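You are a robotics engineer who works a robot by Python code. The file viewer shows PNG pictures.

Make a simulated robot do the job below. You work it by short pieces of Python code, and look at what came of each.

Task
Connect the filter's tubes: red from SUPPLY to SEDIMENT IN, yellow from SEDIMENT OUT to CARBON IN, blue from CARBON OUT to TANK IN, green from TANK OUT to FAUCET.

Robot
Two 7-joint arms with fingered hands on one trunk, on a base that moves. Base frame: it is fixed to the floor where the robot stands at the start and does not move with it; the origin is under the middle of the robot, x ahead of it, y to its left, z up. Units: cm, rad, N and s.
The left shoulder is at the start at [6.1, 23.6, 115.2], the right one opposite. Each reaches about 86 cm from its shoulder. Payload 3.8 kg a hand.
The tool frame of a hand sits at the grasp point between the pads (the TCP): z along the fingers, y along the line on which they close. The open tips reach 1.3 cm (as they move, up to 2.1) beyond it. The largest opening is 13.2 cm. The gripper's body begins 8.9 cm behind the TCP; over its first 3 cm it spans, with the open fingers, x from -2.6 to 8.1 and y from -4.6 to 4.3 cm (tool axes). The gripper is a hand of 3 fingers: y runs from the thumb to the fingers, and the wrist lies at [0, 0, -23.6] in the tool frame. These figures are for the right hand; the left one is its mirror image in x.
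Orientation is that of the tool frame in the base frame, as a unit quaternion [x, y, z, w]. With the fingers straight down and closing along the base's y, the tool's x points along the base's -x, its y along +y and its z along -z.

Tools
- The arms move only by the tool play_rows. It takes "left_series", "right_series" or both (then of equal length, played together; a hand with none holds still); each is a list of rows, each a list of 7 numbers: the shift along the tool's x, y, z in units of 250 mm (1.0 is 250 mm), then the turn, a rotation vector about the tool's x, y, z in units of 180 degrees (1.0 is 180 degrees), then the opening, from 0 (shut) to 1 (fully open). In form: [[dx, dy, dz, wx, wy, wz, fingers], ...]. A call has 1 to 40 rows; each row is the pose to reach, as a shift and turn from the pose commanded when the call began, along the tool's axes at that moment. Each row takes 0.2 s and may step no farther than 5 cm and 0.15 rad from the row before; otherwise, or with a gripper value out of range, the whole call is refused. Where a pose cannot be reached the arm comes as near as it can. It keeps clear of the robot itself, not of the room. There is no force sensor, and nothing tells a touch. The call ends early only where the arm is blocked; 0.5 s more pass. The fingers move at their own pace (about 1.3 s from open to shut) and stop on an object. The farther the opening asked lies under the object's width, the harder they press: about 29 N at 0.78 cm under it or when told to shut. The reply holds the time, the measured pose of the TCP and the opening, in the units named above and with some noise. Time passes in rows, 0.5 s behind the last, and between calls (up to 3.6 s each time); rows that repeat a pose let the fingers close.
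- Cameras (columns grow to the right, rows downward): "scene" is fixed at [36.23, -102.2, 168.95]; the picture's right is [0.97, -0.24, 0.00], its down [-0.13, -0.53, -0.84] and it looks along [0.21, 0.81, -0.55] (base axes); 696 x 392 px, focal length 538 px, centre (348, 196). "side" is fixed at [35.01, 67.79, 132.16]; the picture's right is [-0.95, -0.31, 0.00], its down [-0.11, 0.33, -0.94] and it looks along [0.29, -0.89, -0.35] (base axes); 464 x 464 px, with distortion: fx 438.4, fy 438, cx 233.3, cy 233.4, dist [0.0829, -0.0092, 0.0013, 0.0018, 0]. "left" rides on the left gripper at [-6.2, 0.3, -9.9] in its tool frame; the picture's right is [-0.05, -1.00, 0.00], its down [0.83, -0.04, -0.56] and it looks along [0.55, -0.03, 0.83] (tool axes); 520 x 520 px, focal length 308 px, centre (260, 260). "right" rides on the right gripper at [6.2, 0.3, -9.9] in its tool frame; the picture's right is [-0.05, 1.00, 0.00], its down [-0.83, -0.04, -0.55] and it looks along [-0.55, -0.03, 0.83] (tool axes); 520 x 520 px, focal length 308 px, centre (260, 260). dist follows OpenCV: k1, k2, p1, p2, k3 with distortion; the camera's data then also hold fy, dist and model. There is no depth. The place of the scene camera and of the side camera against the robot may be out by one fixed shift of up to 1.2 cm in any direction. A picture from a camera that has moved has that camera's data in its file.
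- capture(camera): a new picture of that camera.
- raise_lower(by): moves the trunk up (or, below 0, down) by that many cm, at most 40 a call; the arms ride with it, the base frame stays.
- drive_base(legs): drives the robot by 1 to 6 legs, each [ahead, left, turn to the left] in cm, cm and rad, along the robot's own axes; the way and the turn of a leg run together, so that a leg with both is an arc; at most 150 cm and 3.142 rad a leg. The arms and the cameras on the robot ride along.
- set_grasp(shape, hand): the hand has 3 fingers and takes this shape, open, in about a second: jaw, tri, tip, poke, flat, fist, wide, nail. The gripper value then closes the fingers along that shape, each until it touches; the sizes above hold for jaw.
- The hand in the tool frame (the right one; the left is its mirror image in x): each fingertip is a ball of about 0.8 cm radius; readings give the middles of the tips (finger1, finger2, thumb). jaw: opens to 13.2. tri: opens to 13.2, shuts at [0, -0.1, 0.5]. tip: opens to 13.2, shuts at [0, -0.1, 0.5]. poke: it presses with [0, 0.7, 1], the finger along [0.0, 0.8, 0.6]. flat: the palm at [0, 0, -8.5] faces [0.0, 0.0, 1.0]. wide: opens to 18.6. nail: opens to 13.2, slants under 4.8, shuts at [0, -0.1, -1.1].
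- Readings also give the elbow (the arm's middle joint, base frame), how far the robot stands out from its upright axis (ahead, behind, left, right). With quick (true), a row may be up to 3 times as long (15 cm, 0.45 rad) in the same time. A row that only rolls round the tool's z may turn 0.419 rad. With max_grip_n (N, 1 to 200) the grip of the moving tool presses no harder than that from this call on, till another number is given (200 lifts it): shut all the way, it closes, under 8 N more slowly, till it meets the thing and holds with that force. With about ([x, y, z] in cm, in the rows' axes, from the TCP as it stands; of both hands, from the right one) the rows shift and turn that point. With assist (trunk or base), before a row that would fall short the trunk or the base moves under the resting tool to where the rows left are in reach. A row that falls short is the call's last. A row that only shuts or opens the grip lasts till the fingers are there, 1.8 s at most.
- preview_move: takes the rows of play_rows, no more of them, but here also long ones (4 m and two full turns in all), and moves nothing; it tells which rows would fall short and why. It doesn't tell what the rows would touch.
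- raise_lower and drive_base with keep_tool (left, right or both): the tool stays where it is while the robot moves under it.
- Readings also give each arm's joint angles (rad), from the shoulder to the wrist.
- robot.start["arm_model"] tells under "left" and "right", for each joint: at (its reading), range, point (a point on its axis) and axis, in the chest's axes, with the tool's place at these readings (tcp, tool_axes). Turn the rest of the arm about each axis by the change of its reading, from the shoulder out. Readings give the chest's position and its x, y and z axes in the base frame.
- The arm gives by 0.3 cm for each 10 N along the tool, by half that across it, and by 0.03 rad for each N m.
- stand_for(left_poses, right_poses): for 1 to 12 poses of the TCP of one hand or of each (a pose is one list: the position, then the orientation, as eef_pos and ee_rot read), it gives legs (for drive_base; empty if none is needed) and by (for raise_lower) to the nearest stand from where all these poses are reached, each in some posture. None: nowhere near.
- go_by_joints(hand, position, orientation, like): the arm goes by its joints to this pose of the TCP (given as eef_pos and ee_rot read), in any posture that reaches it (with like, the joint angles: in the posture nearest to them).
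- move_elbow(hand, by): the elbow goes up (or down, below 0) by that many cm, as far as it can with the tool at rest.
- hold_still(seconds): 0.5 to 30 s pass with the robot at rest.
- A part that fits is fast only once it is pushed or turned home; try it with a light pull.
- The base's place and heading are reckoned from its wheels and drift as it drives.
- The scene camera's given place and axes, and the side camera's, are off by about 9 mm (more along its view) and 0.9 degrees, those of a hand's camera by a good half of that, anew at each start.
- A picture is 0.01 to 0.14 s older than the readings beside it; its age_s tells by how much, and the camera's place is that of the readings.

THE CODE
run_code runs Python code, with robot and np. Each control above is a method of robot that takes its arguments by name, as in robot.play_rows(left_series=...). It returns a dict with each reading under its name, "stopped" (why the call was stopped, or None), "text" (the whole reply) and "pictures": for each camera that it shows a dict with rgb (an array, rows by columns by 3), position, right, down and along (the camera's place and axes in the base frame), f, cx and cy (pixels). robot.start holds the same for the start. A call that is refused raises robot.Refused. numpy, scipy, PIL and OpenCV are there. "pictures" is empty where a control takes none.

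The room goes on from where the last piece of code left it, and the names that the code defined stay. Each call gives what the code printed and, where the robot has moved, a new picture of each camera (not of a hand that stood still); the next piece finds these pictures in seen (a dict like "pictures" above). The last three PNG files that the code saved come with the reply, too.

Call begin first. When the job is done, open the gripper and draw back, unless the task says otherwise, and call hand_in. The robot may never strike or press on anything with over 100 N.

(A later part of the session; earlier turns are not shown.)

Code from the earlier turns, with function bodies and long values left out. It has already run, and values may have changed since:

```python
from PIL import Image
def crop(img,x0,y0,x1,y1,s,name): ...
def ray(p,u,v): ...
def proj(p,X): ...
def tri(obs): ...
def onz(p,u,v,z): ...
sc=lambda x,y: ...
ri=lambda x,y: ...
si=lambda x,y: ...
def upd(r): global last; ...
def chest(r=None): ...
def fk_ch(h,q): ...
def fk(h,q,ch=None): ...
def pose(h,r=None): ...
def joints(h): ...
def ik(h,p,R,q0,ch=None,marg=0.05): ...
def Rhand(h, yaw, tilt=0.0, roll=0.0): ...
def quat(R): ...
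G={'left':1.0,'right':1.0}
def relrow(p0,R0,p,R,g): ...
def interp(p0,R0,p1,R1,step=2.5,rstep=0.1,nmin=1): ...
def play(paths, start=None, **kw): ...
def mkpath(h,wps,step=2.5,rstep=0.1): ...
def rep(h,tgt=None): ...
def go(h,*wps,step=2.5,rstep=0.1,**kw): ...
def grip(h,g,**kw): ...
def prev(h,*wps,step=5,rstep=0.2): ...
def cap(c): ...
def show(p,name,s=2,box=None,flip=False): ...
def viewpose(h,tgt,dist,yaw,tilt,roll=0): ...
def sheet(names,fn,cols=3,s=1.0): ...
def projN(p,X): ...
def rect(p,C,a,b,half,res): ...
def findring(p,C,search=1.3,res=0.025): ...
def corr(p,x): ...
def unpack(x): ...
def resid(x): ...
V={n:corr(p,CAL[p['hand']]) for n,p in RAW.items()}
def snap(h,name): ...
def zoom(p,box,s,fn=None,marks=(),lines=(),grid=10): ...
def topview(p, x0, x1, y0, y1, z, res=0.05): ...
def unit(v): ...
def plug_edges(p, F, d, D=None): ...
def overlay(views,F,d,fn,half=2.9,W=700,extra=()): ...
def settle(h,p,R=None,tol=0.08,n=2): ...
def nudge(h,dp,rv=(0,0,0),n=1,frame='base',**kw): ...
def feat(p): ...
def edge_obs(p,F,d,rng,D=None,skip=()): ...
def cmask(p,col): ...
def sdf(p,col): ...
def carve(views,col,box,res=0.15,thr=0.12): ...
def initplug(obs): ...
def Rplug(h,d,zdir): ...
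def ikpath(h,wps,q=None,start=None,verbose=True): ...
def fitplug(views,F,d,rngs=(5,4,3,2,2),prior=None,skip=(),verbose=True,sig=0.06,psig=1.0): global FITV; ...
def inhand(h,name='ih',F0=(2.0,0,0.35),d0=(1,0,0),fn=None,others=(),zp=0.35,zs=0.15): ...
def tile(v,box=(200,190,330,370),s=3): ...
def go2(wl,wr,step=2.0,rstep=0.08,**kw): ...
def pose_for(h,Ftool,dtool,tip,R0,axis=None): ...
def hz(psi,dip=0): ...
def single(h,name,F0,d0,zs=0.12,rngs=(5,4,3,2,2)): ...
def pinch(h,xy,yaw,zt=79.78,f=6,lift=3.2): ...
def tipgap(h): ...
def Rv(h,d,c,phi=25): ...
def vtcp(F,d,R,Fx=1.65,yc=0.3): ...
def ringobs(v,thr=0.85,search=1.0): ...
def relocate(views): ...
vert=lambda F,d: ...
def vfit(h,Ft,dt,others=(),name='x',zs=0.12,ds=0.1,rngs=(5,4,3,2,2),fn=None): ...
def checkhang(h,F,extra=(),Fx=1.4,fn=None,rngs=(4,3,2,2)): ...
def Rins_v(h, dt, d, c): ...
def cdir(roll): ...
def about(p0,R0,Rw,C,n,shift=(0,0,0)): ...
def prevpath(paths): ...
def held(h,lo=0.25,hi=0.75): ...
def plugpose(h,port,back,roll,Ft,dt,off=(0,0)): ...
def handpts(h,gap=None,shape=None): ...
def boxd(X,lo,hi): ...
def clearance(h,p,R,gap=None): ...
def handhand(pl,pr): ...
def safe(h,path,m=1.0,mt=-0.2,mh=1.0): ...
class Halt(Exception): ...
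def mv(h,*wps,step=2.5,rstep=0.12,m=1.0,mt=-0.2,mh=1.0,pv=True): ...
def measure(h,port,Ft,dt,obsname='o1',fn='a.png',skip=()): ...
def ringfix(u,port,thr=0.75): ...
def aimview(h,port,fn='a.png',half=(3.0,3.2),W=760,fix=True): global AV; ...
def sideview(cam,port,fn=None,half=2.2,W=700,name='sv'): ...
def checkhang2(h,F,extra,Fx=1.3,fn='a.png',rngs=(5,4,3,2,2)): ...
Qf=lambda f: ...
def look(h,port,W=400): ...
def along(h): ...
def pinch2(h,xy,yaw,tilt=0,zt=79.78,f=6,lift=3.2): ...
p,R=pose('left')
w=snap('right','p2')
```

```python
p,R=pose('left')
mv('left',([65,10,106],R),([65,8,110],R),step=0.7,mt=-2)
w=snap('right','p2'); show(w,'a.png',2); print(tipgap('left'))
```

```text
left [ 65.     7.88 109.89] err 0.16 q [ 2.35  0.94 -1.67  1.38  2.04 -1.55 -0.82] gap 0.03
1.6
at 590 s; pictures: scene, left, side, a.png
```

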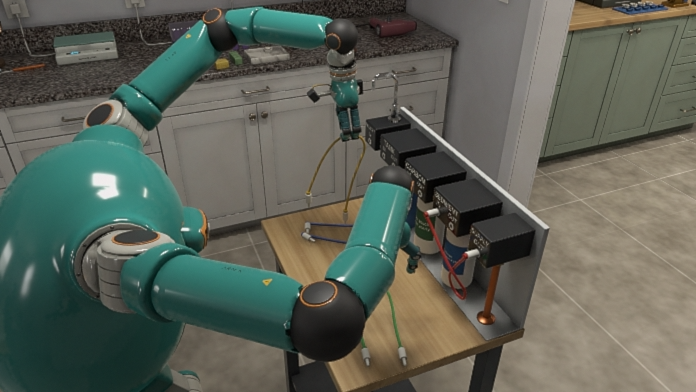

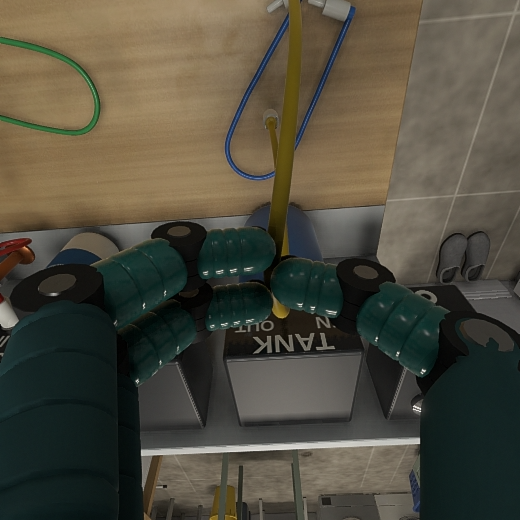

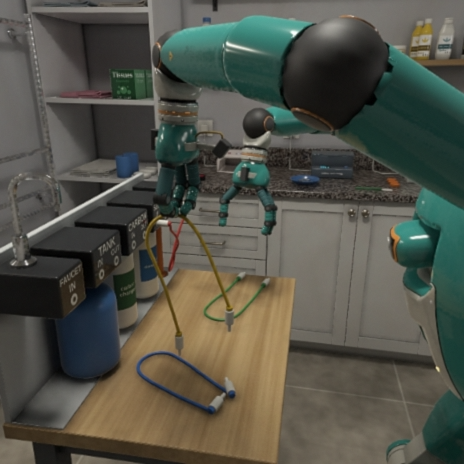

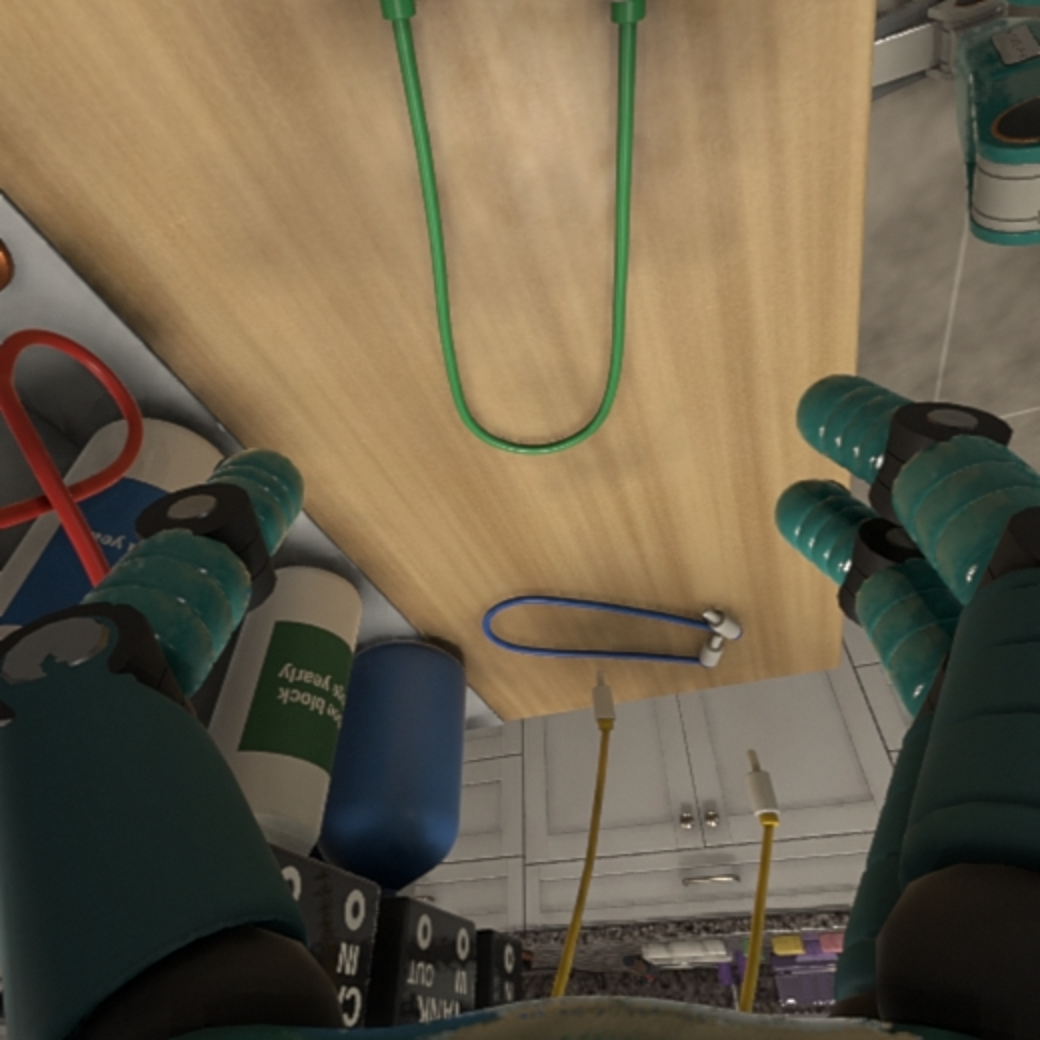

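```python
p,R=pose('right'); mv('right',(p+[0,-8,2],R))
Rl=Rhand('left',-31,4)
ikpath('left',[([60,-9,110],Rl),([60,-9,106],Rl),([64,-3,98],Rl),([68,2,90],Rl),([70.5,4,81],Rl)])
mv('left',([60,-9,110],Rl),step=1.0,rstep=0.05,mt=-2)
mv('left',([60.5,-8,105],Rl),([64,-3,98],Rl),step=1.0,mt=-2)
w=snap('right','p2'); show(w,'a.png',2); print(tipgap('left'))
```

```text
right [ 63.19 -33.11  99.7 ] err 0.27 q [ 1.65  1.56 -1.17  1.89  1.92 -1.36 -2.11] gap 9.73
  ik [ 60.  -9. 110.] q [ 2.37  0.65 -1.54  1.41  2.07 -1.5  -1.02] e 0.00 worst 0.00 elbow [ 42.57  17.09 132.31] wrist [ 58.58  -8.15 133.58]
  ik [ 60.  -9. 106.] q [ 2.32  0.65 -1.57  1.48  2.03 -1.43 -0.99] e 0.00 worst 0.00 elbow [ 43.33  17.56 130.76] wrist [ 58.59  -8.15 129.58]
  ik [64. -3. 98.] q [ 2.16  0.71 -1.65  1.48  1.92 -1.31 -1.11] e 0.00 worst 0.00 elbow [ 44.36  21.11 126.29] wrist [ 62.58  -2.15 121.58]
  ik [68.  2. 90.] q [ 2.01  0.71 -1.71  1.34  1.85 -1.21 -1.26] e 0.00 worst 0.00 elbow [ 45.3   22.42 121.26] wrist [ 66.58   2.85 113.58]
  ik [70.5  4.  81. ] q [ 1.85  0.61 -1.74  1.14  1.8  -1.11 -1.39] e 0.00 worst 0.00 elbow [ 46.3   21.02 115.28] wrist [ 69.08   4.85 104.58]
left [ 59.95  -9.03 110.33] err 0.34 q [ 2.37  0.66 -1.51  1.42  2.06 -1.52 -1.01] gap 0.03
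left [64.05 -3.01 98.03] err 0.06 q [ 2.15  0.72 -1.62  1.47  1.9  -1.34 -1.1 ] gap 0.03
1.6
at 602 s; pictures: scene, right, left, side, a.png
```

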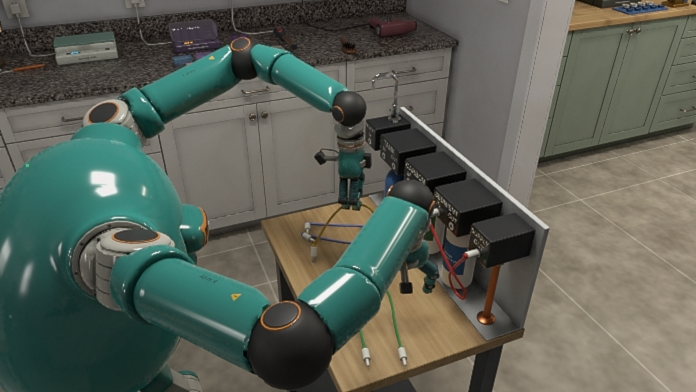

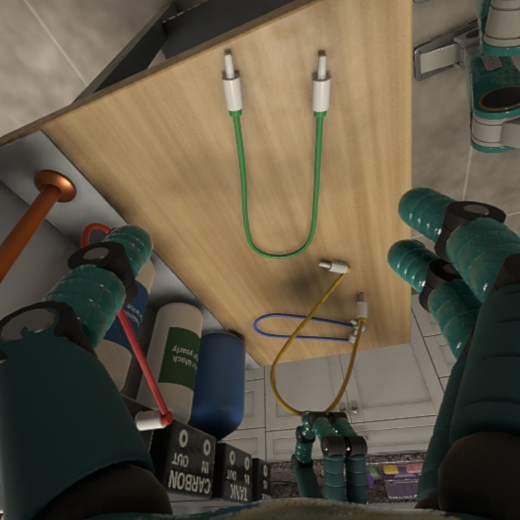

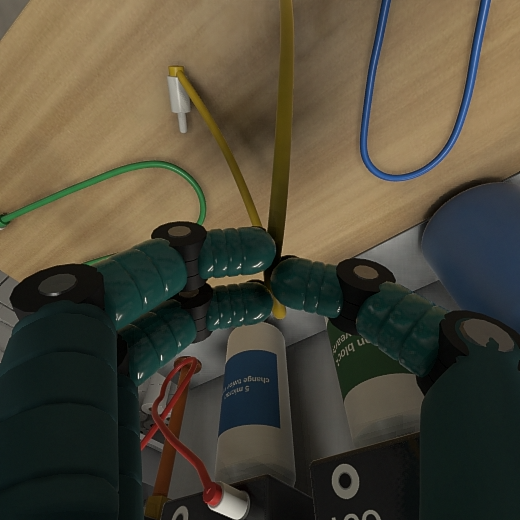

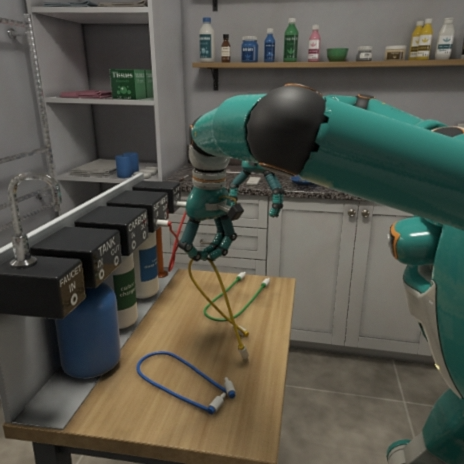

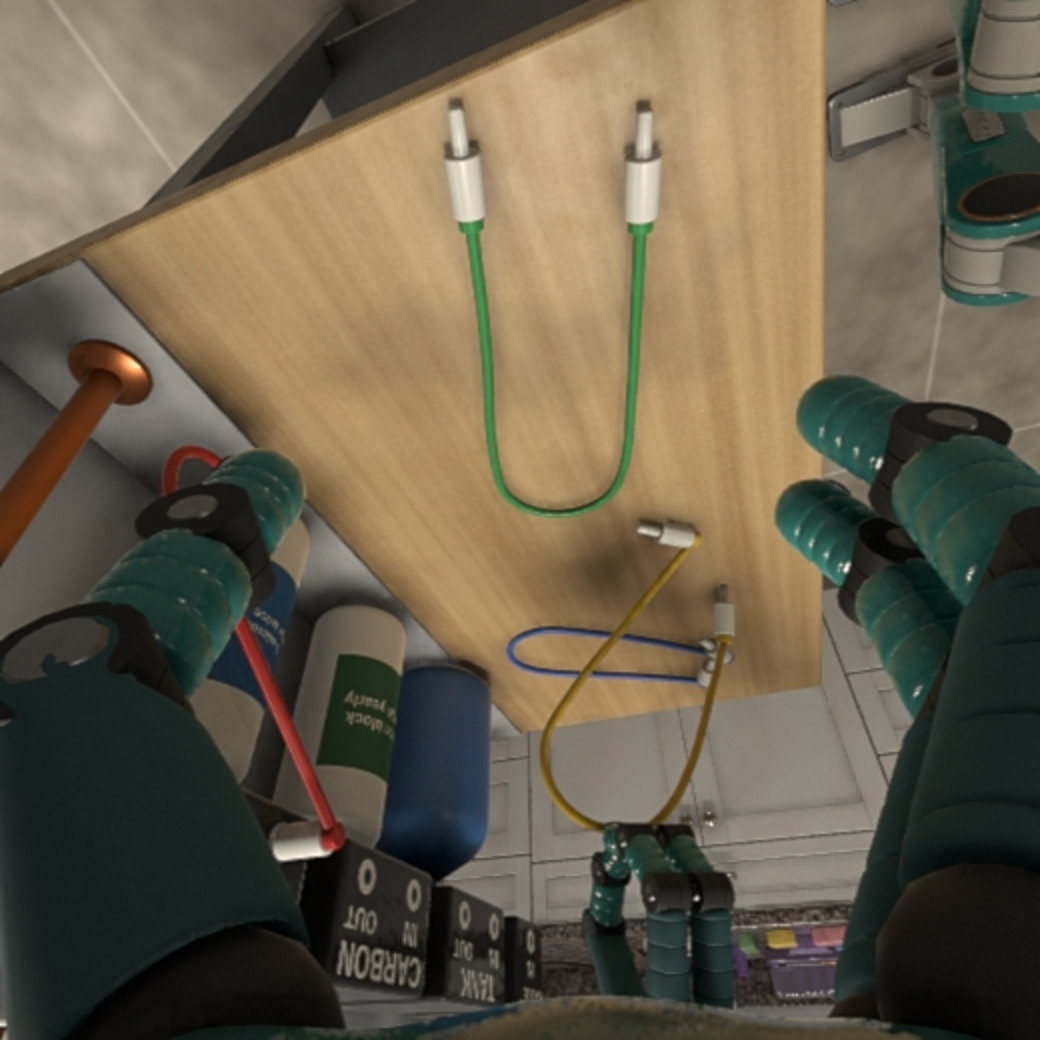

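```python
mv('left',([68,2,92],Rl),([70.3,4.5,85],Rl),([70.5,4.5,81.5],Rl),step=1.0,mt=-2)
w=snap('right','p2'); show(w,'a.png',2); print(tipgap('left'))
```

```text
left [70.52  4.69 81.5 ] err 0.19 q [ 1.85  0.64 -1.71  1.17  1.77 -1.13 -1.38] gap 0.03
1.585
at 606 s; pictures: scene, left, side, a.png
```

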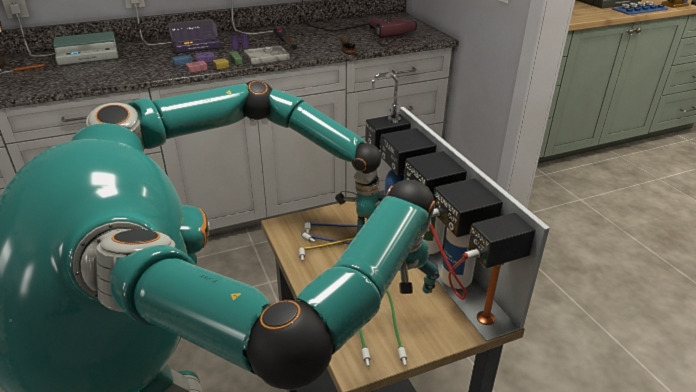

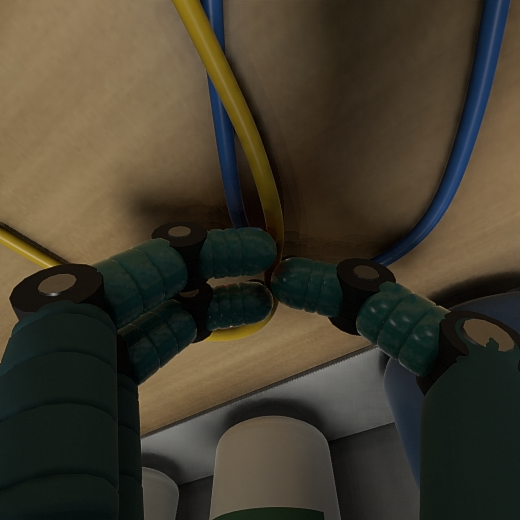

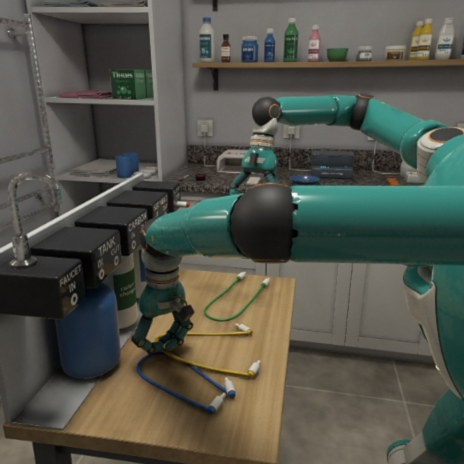

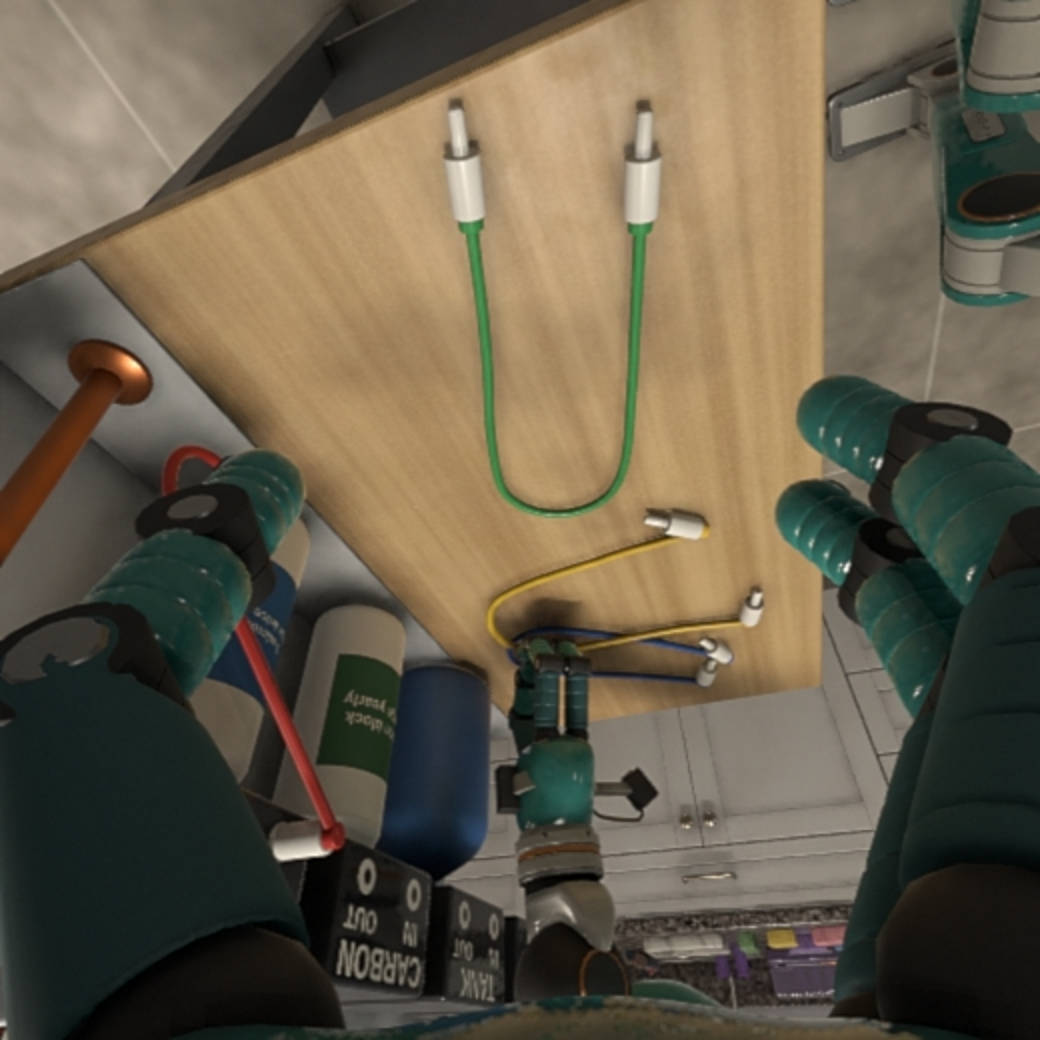

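```python
mv('left',([70.8,1.5,81.3],Rl),([70.8,1.2,80.5],Rl),step=1.0,mt=-2)
grip('left',1.9/13.2)
mv('left',([70.3,1.2,85],Rl),([66,3,96],Rhand('left',0,0)),mt=-2)
po,Ro=viewpose('left',[63,-2,80],28,10,-15); print(po)
mv('left',(po,Ro),mt=-2)
t2=snap('left','t2'); t1=snap('right','t1')
Image.fromarray(np.hstack([topview(t2,46,78,-16,20,80.3,0.045),topview(t1,46,78,-16,20,80.3,0.045)])).save('b.png')
```

```text
left [70.9   1.19 80.65] err 0.18 q [ 1.87  0.54 -1.73  1.09  1.8  -1.13 -1.36] gap 0.03
left gap 1.77 [[-1.19, 1.79, -1.1], [1.21, 1.69, -1.13], [0.07, -1.89, -1.15]]
left [65.89  2.93 95.79] err 0.25 q [ 2.13  0.76 -1.71  1.38  1.95 -1.35 -0.73] gap 1.77
[57.62 -3.5  95.33]
left [57.87 -3.57 95.55] err 0.34 q [ 2.12  0.67 -1.67  1.42  2.16 -1.46 -0.46] gap 1.77
at 613 s; pictures: scene, left, side, b.png
```

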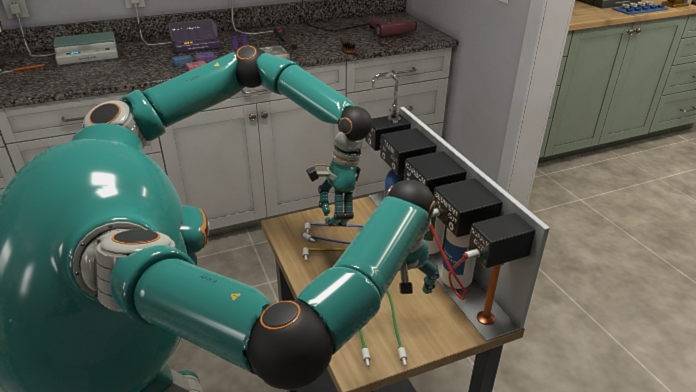

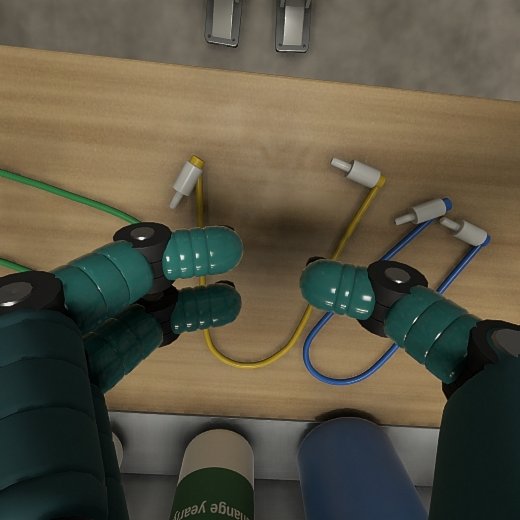

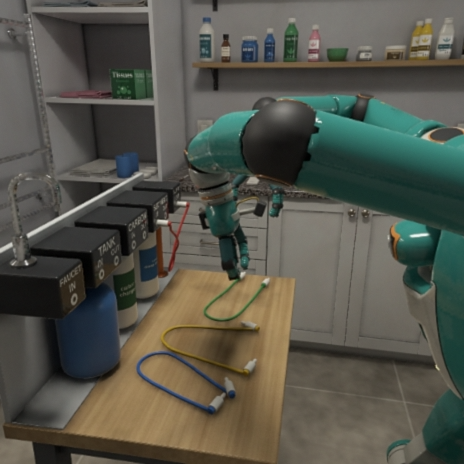

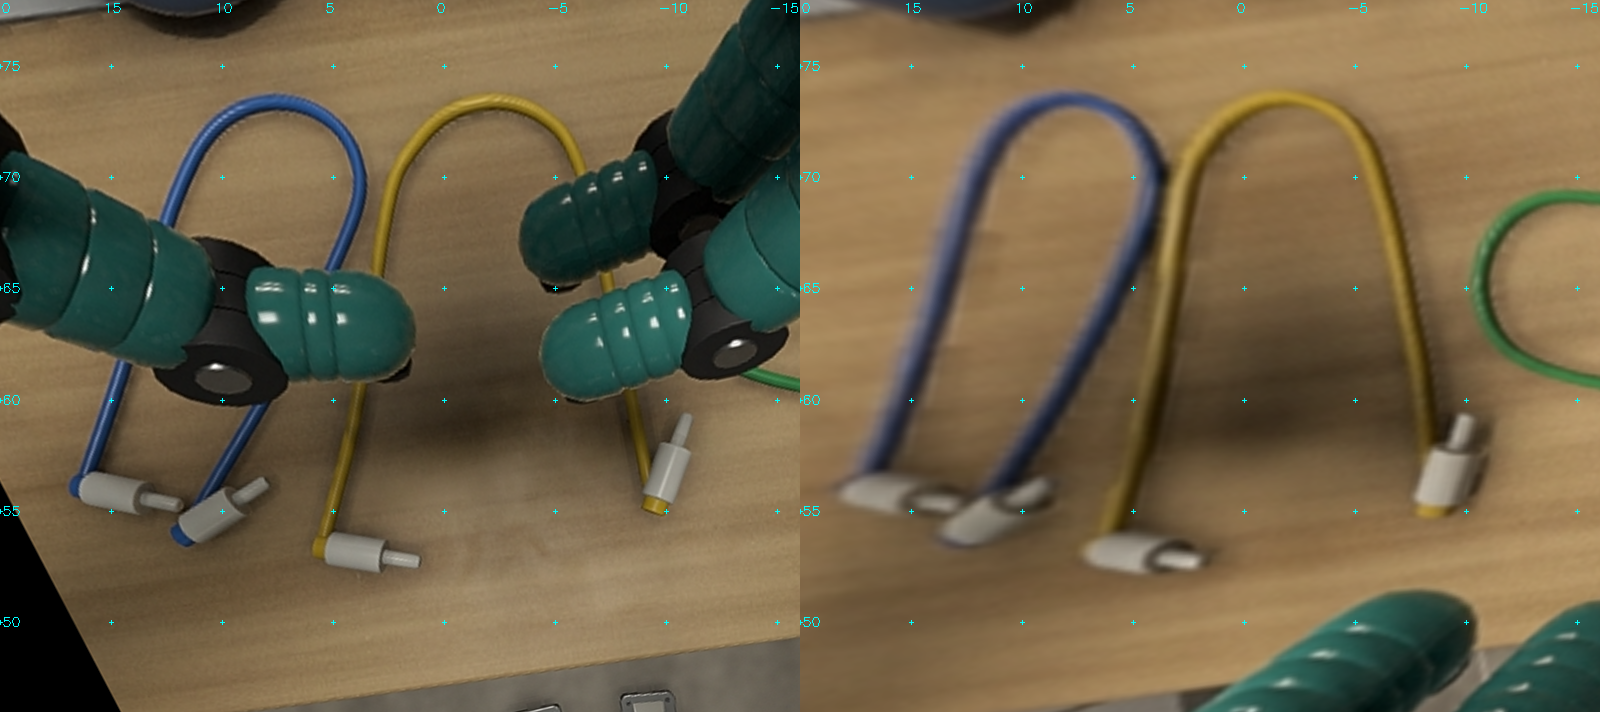

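```python
Rp=Rhand('left',12,0)
mv('left',([68,-6.8,85],Rp),mt=-2)
v=snap('left','p1')
Image.fromarray(topview(v,60,76,-15,1,80.3,0.02)).save('b.png')
d=np.array([0,0,-1.])
for psi in (235,250,265):
    Rg=Rv('right',d,hz(psi),22); F=np.array([62,-13,87.])
    print(psi); ikpath('right',[(vtcp(F,d,Rg,1.3,0.25),Rg)])
```

```text
left [67.9  -6.77 84.9 ] err 0.14 q [ 2.01  0.41 -1.76  1.09  1.92 -1.22 -0.49] gap 1.77
235
  ik [ 62.11 -13.28  88.72] q [ 1.64  1.08 -1.31  2.03  1.33 -1.11 -1.02] e 0.00 worst 0.00 elbow [ 50.71 -49.52 114.44] wrist [ 57.03 -20.54 110.63]
250
  ik [ 62.18 -13.24  88.72] q [ 1.64  1.09 -1.31  1.96  1.47 -1.07 -1.4 ] e 0.00 worst 0.00 elbow [ 50.49 -49.93 114.47] wrist [ 59.15 -21.57 110.63]
265
  ik [ 62.23 -13.19  88.72] q [ 1.63  1.08 -1.29  1.87  1.62 -1.08 -1.78] e 0.00 worst 0.00 elbow [ 50.63 -49.66 114.17] wrist [ 61.47 -22.01 110.63]
at 614 s; pictures: scene, left, side, b.png
```

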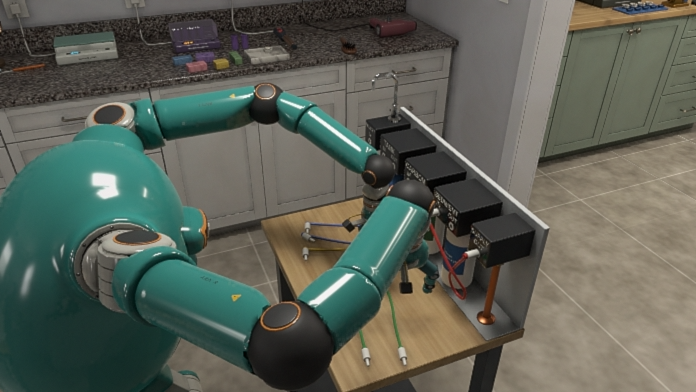

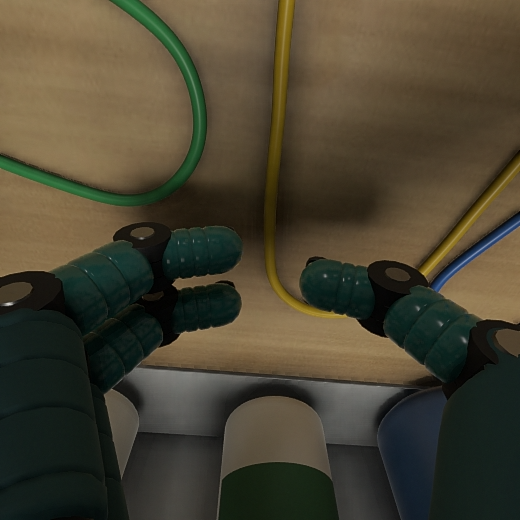

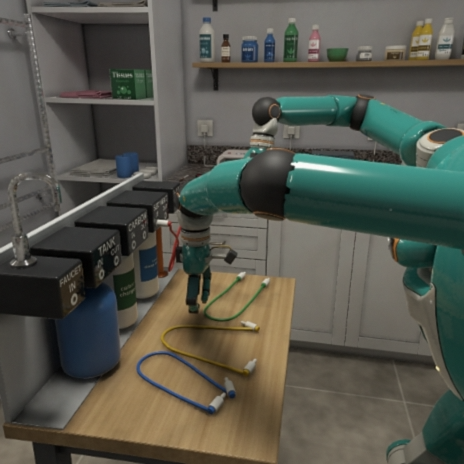

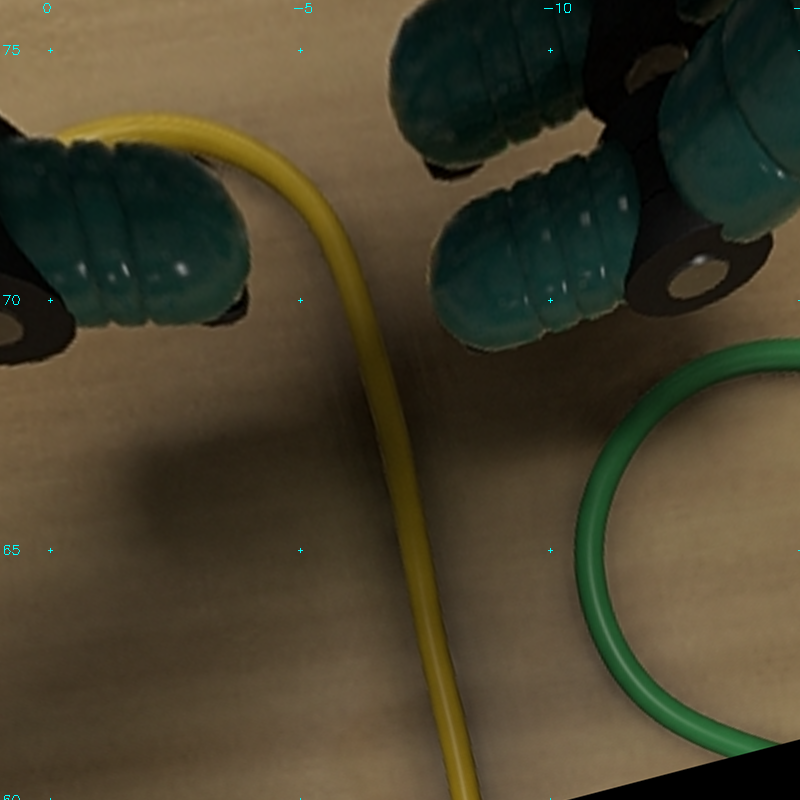

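```python
pinch2('left',(68,-6.72),13,0,zt=79.85)
assert tipgap('left')>1.5
mv('left',([68,-5.5,87],Rhand('left',20)),([68,-2,92],Rhand('left',62)),step=1.0,rstep=0.06,mt=-2)
w=snap('right','p2'); show(w,'a.png',2); print(tipgap('left'))
```

```text
left p=[67.95 -6.8  82.05] gap=1.77 q=[ 1.96  0.37 -1.79  1.04  1.91 -1.18 -0.49] elb=[47.66, 12.74, 116.17] err=[-0.05 -0.08  0.  ] rerr=[-0.24  0.09 -0.03]
left p=[68.   -6.67 79.94] gap=1.77 q=[ 1.92  0.34 -1.8   1.01  1.89 -1.16 -0.49] elb=[47.58, 12.41, 114.6] err=[0.   0.05 0.09] rerr=[ 0.33  0.15 -0.03]
left gap 0.0 [[-1.23, 0.6, -0.9], [1.22, 0.64, -0.93], [0.03, -1.01, -1.09]]
left moved [0.14 0.03 3.14] now [68.09 -6.72 83.09] gap 0.0
[[-1.27, 0.56, -1.0], [1.2, 0.62, -1.01], [0.0, -0.95, -1.05]] tipgap 1.54
left [68.   -2.   91.97] err 0.03 q [ 2.16  0.57 -1.84  1.22  2.05 -1.24  0.32] gap 0.0
1.54
at 624 s; pictures: scene, left, side, a.png
```

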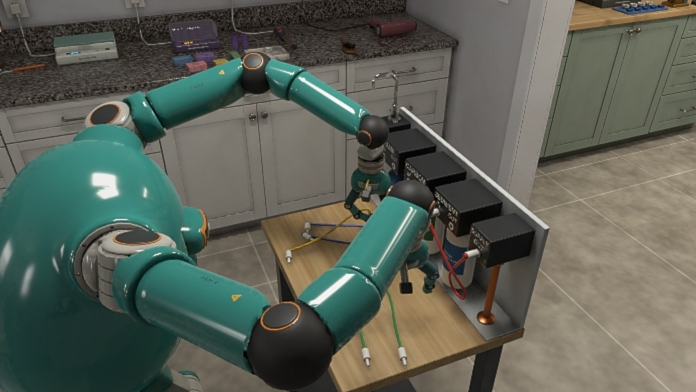

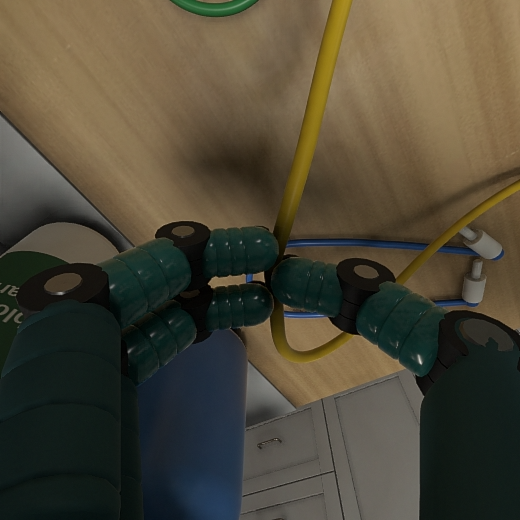

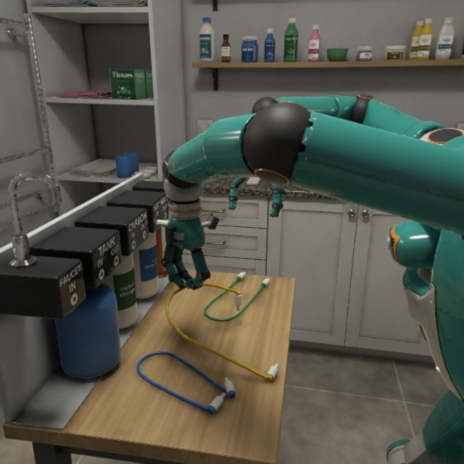

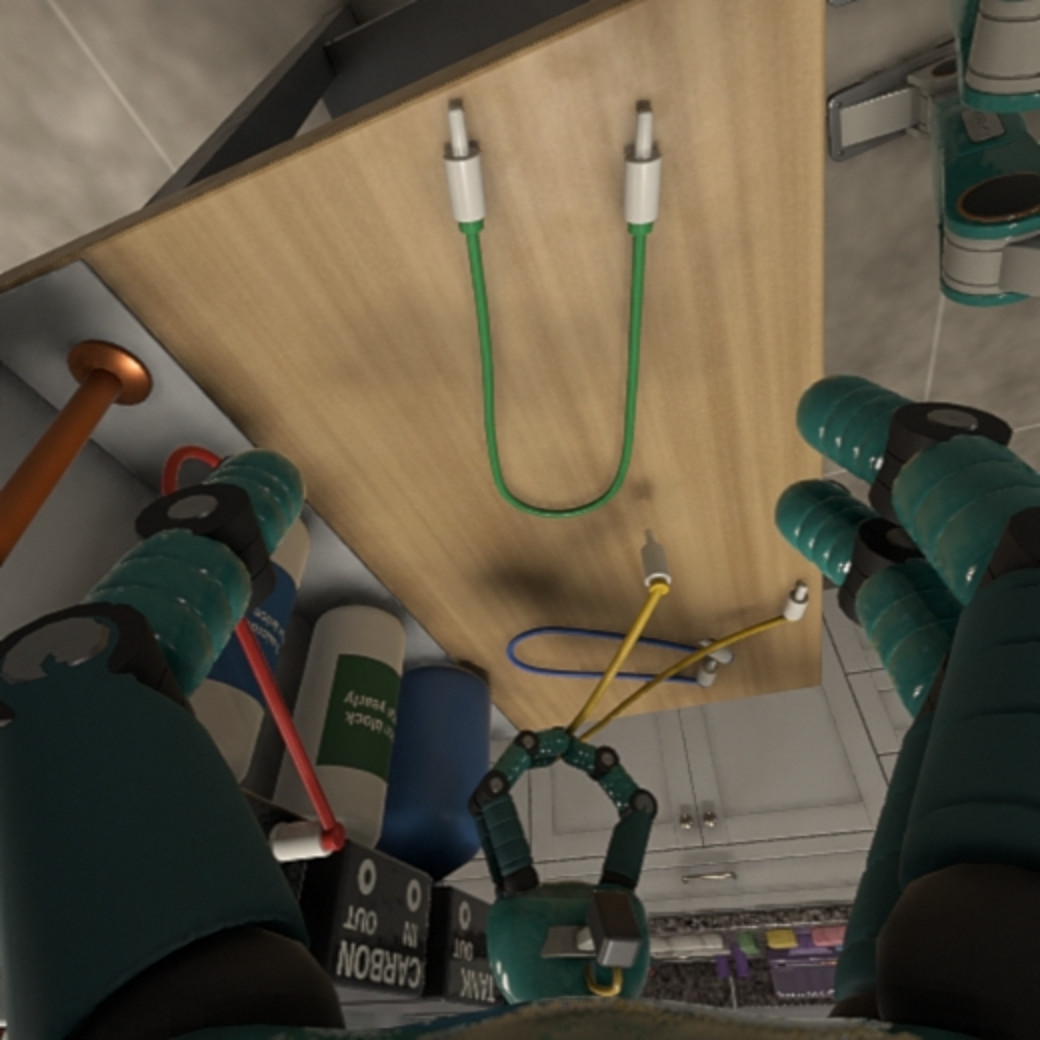

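```python
mv('left',([70.5,-2,94],Rhand('left',55)),step=1.0,rstep=0.06,mt=-2)
w=snap('right','h1'); s=robot.capture(camera='side')['pictures']['side']
zoom(w,(260,220,400,360),5,'a.png'); zoom(s,(190,260,290,360),6,'b.png'); print(tipgap('left'))
```

```text
left [70.34 -1.89 93.89] err 0.22 q [ 2.15  0.51 -1.8   1.03  2.06 -1.35  0.11] gap 0.0
1.54
at 627 s; pictures: scene, left, side, a.png, b.png
```

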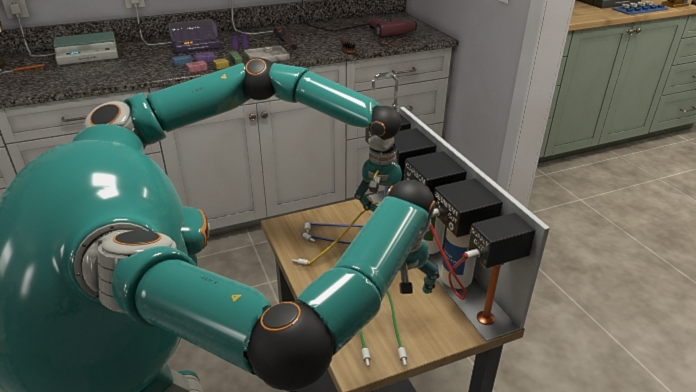

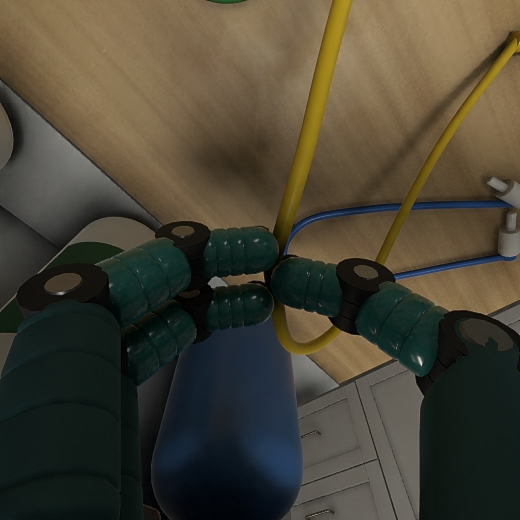

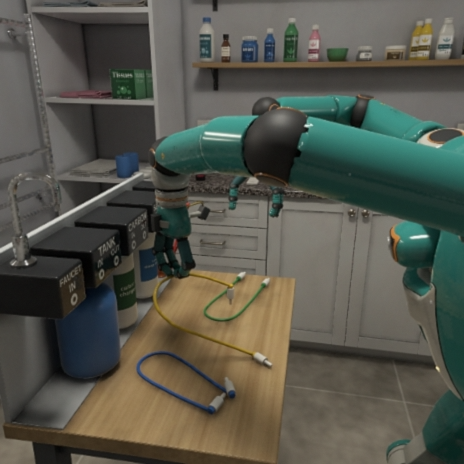

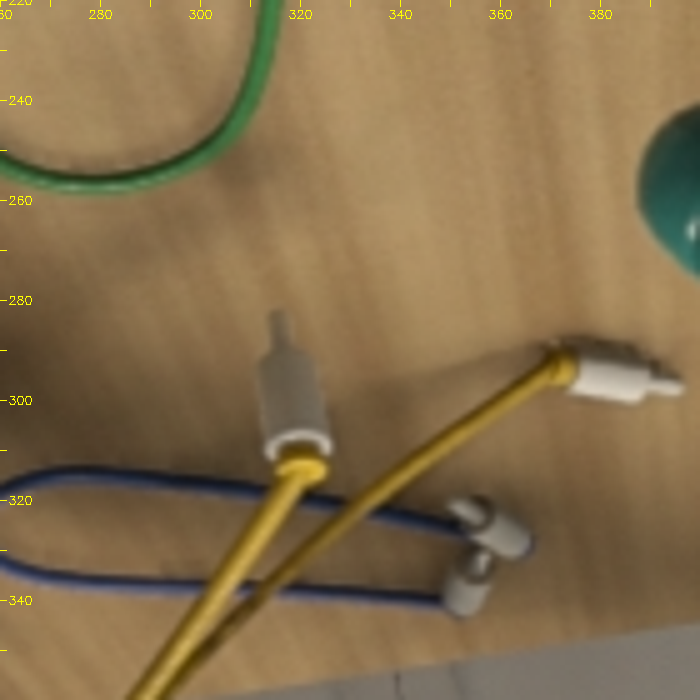

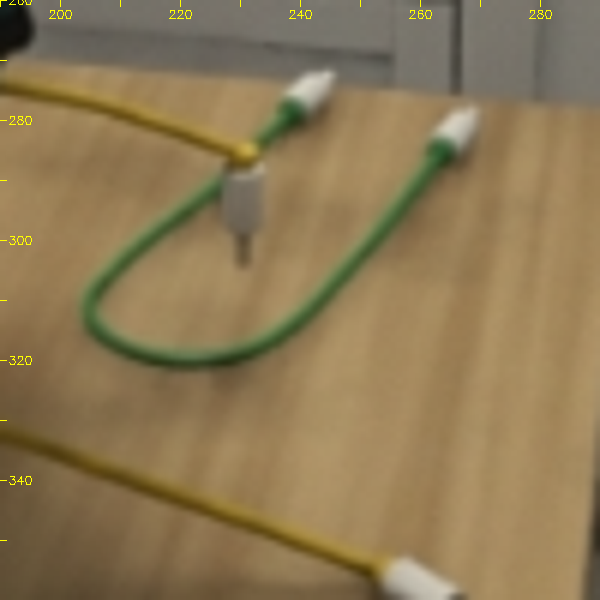

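```python
T,res=tri([(w,315.5,283),(s,230.4,304)]); print(T,res)
d=np.array([0,0,-1.]); F=T+[0,0,1.6]
F,_=fitplug([w],F,d,rngs=(4,3,2,2),sig=[0.01],prior=vert,psig=0.5)
G['right']=5/13.2
pa,Ra=viewpose('right',F+[0,0,1],19,100,35); print(pa,clearance('right',pa,Ra),handhand(pose('left'),(pa,Ra))); ikpath('right',[(pa,Ra)])
pb_,Rb_=viewpose('right',F+[0,0,1],19,35,30); print(pb_,clearance('right',pb_,Rb_),handhand(pose('left'),(pb_,Rb_))); ikpath('right',[(pa,Ra),(pb_,Rb_)])
Rg=Rv('right',d,hz(228),22); pg=vtcp(F,d,Rg,1.3,0.25); print(pg,handhand(pose('left'),(pg,Rg)))
```

```text
[ 61.51 -10.71  85.44] [0.15, 0.15]
fit F [ 61.66 -10.69  87.09] yaw 95.3 pitch -90.0 n [14] med px 0.19 off [-0. -0.]
[ 62.6  -17.57  90.42] (11.25901718527237, 8.369131866192333) 11.428677659321917
  ik [ 62.6  -17.57  90.42] q [ 1.48  1.24 -1.17  1.8   1.99 -1.02 -2.43] e 0.00 worst 0.00 elbow [ 47.37 -54.87 113.16] wrist [ 64.96 -30.92 109.77]
[ 56.01 -14.31  91.01] (21.846246970446845, 9.029713740079842) 13.37164743715052
  ik [ 62.6  -17.57  90.42] q [ 1.48  1.24 -1.17  1.8   1.99 -1.02 -2.43] e 0.00 worst 0.00 elbow [ 47.37 -54.87 113.16] wrist [ 64.96 -30.92 109.77]
  ik [ 56.01 -14.31  91.01] q [ 1.55  1.09 -1.19  2.41  0.99 -1.36 -0.33] e 0.00 worst 0.00 elbow [ 50.16 -50.74 112.39] wrist [ 46.33 -21.09 111.48]
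[ 61.73 -10.98  88.8 ] 5.777166150341549
at 627 s; pictures: none, as the robot has not moved
```

```python
mv('right',(pa,Ra)); snap('right','h2')
mv('right',(pb_,Rb_)); snap('right','h3')
F,d2=fitplug([V['h2'],V['h3']],F,d,rngs=(6,4,3,2,2),sig=0.05,prior=vert,psig=0.5)
overlay(FITV,F,d2,'a.png',half=4,W=600)
```

```text
right [ 62.52 -17.7   90.52] err 0.19 q [ 1.48  1.24 -1.19  1.79  1.99 -1.02 -2.44] gap 5.02
right [ 55.84 -14.42  91.21] err 0.28 q [ 1.61  1.11 -1.29  2.42  0.98 -1.3  -0.28] gap 5.03
fit F [ 61.83 -11.19  86.86] yaw -1.1 pitch -89.6 n [15, 3] med px 0.19 off [ 0.   -0.01  0.    0.01]
at 634 s; pictures: scene, right, side, a.png
```

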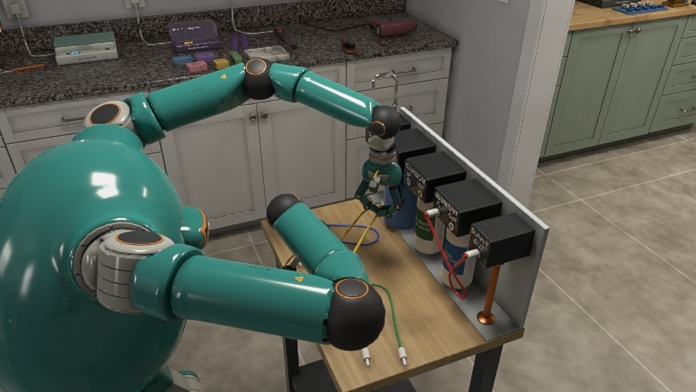

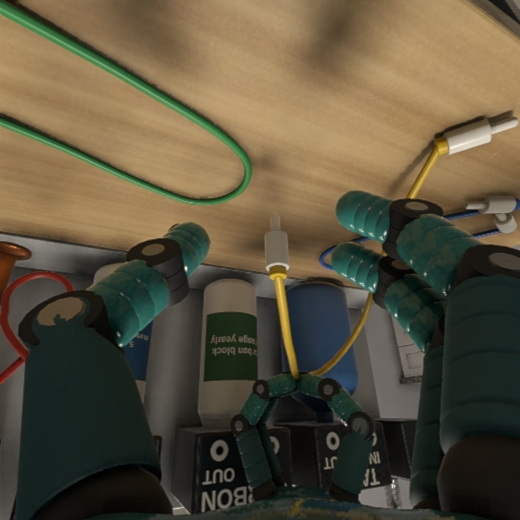

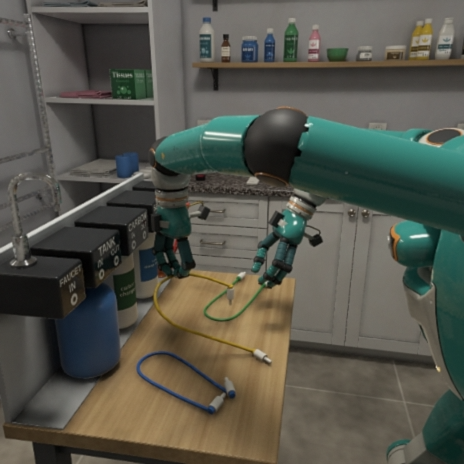

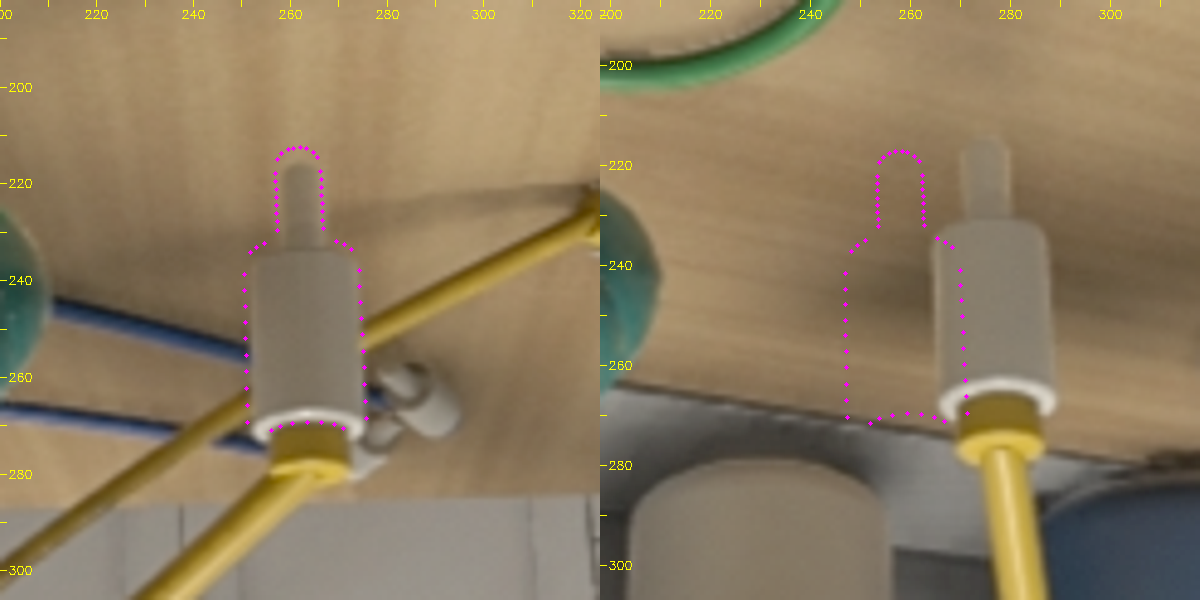

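```python
B,res=tri([(V['h2'],263.8,279.6),(V['h3'],278.0,276.8)]); print(B,res)
T,res=tri([(V['h2'],262.2,217),(V['h3'],275,215.8)]); print(T,res)
F=(B-[0,0,3.05]+T+[0,0,1.6])/2
F,d2=fitplug([V['h2'],V['h3']],F,d,rngs=(3,2,2),sig=0.05,prior=vert,psig=0.15)
overlay(FITV,F,d2,'a.png',half=4,W=600)
```

```text
[61.61 -9.93 89.38] [0.02, 0.02]
[61.59 -9.91 84.77] [0.03, 0.03]
fit F [61.58 -9.96 86.41] yaw -10.0 pitch -89.8 n [14, 10] med px 0.11 off [ 0.   -0.02  0.    0.02]
at 634 s; pictures: a.png
```

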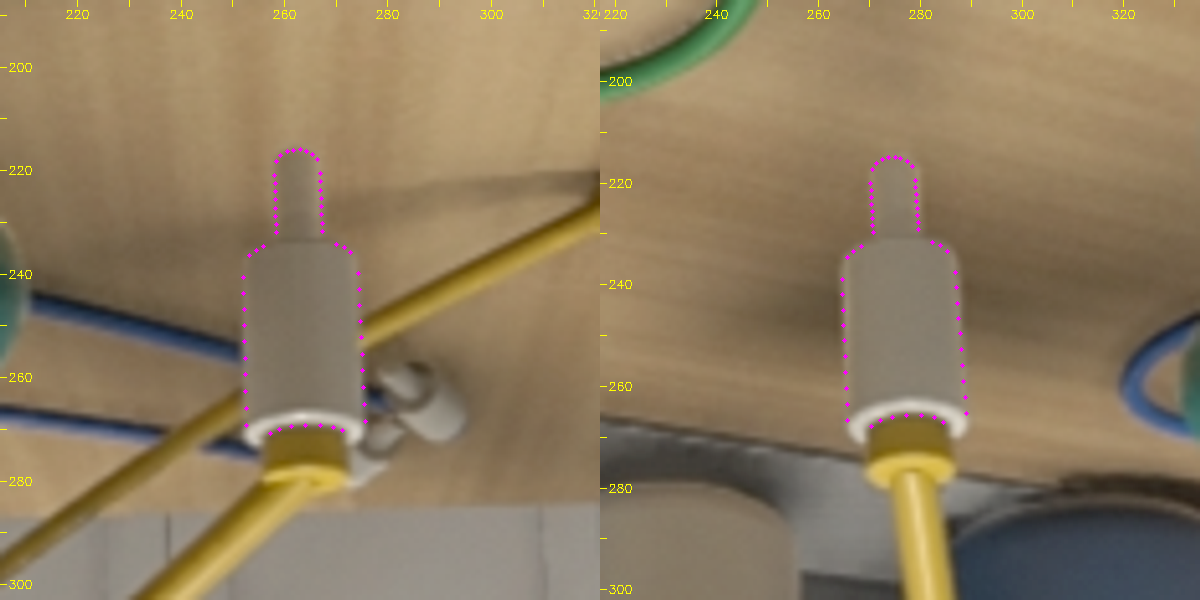

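```python
F=np.array([61.59,-9.95,86.39]); HV=[V['h2'],V['h3']]
Rg=Rv('right',d,hz(228),23); pg=vtcp(F,d,Rg,1.35,0.25)
G['right']=3.3/13.2
mv('right',(pg-4*Rg[:,2]+1.0*Rg[:,0],Rg))
mv('right',(pg,Rg),step=0.8); settle('right',pg,Rg)
F2,gp=checkhang2('right',F,HV,Fx=1.35,rngs=(3,2,2))
```

```text
right [ 60.04 -12.    91.17] err 0.29 q [ 1.69  1.05 -1.29  2.11  1.29 -1.2  -0.77] gap 3.45
right [ 61.75 -10.3   88.26] err 0.15 q [ 1.65  0.98 -1.32  2.02  1.21 -1.16 -0.78] gap 3.45
right p=[ 61.83 -10.19  88.15] gap=3.45 q=[ 1.65  0.98 -1.32  2.02  1.22 -1.16 -0.78] elb=[52.17, -46.83, 113.34] err=[ 0.17  0.06 -0.  ] rerr=[0.35 0.04 0.  ]
fit F [ 61.63 -10.08  86.43] yaw -20.2 pitch -89.6 n [14, 14, 10] med px 0.10 off [ 0.    0.   -0.01 -0.04 -0.09  0.02]
grip point in tool [0.2  0.22 0.32]
at 639 s; pictures: scene, right, side, a.png
```

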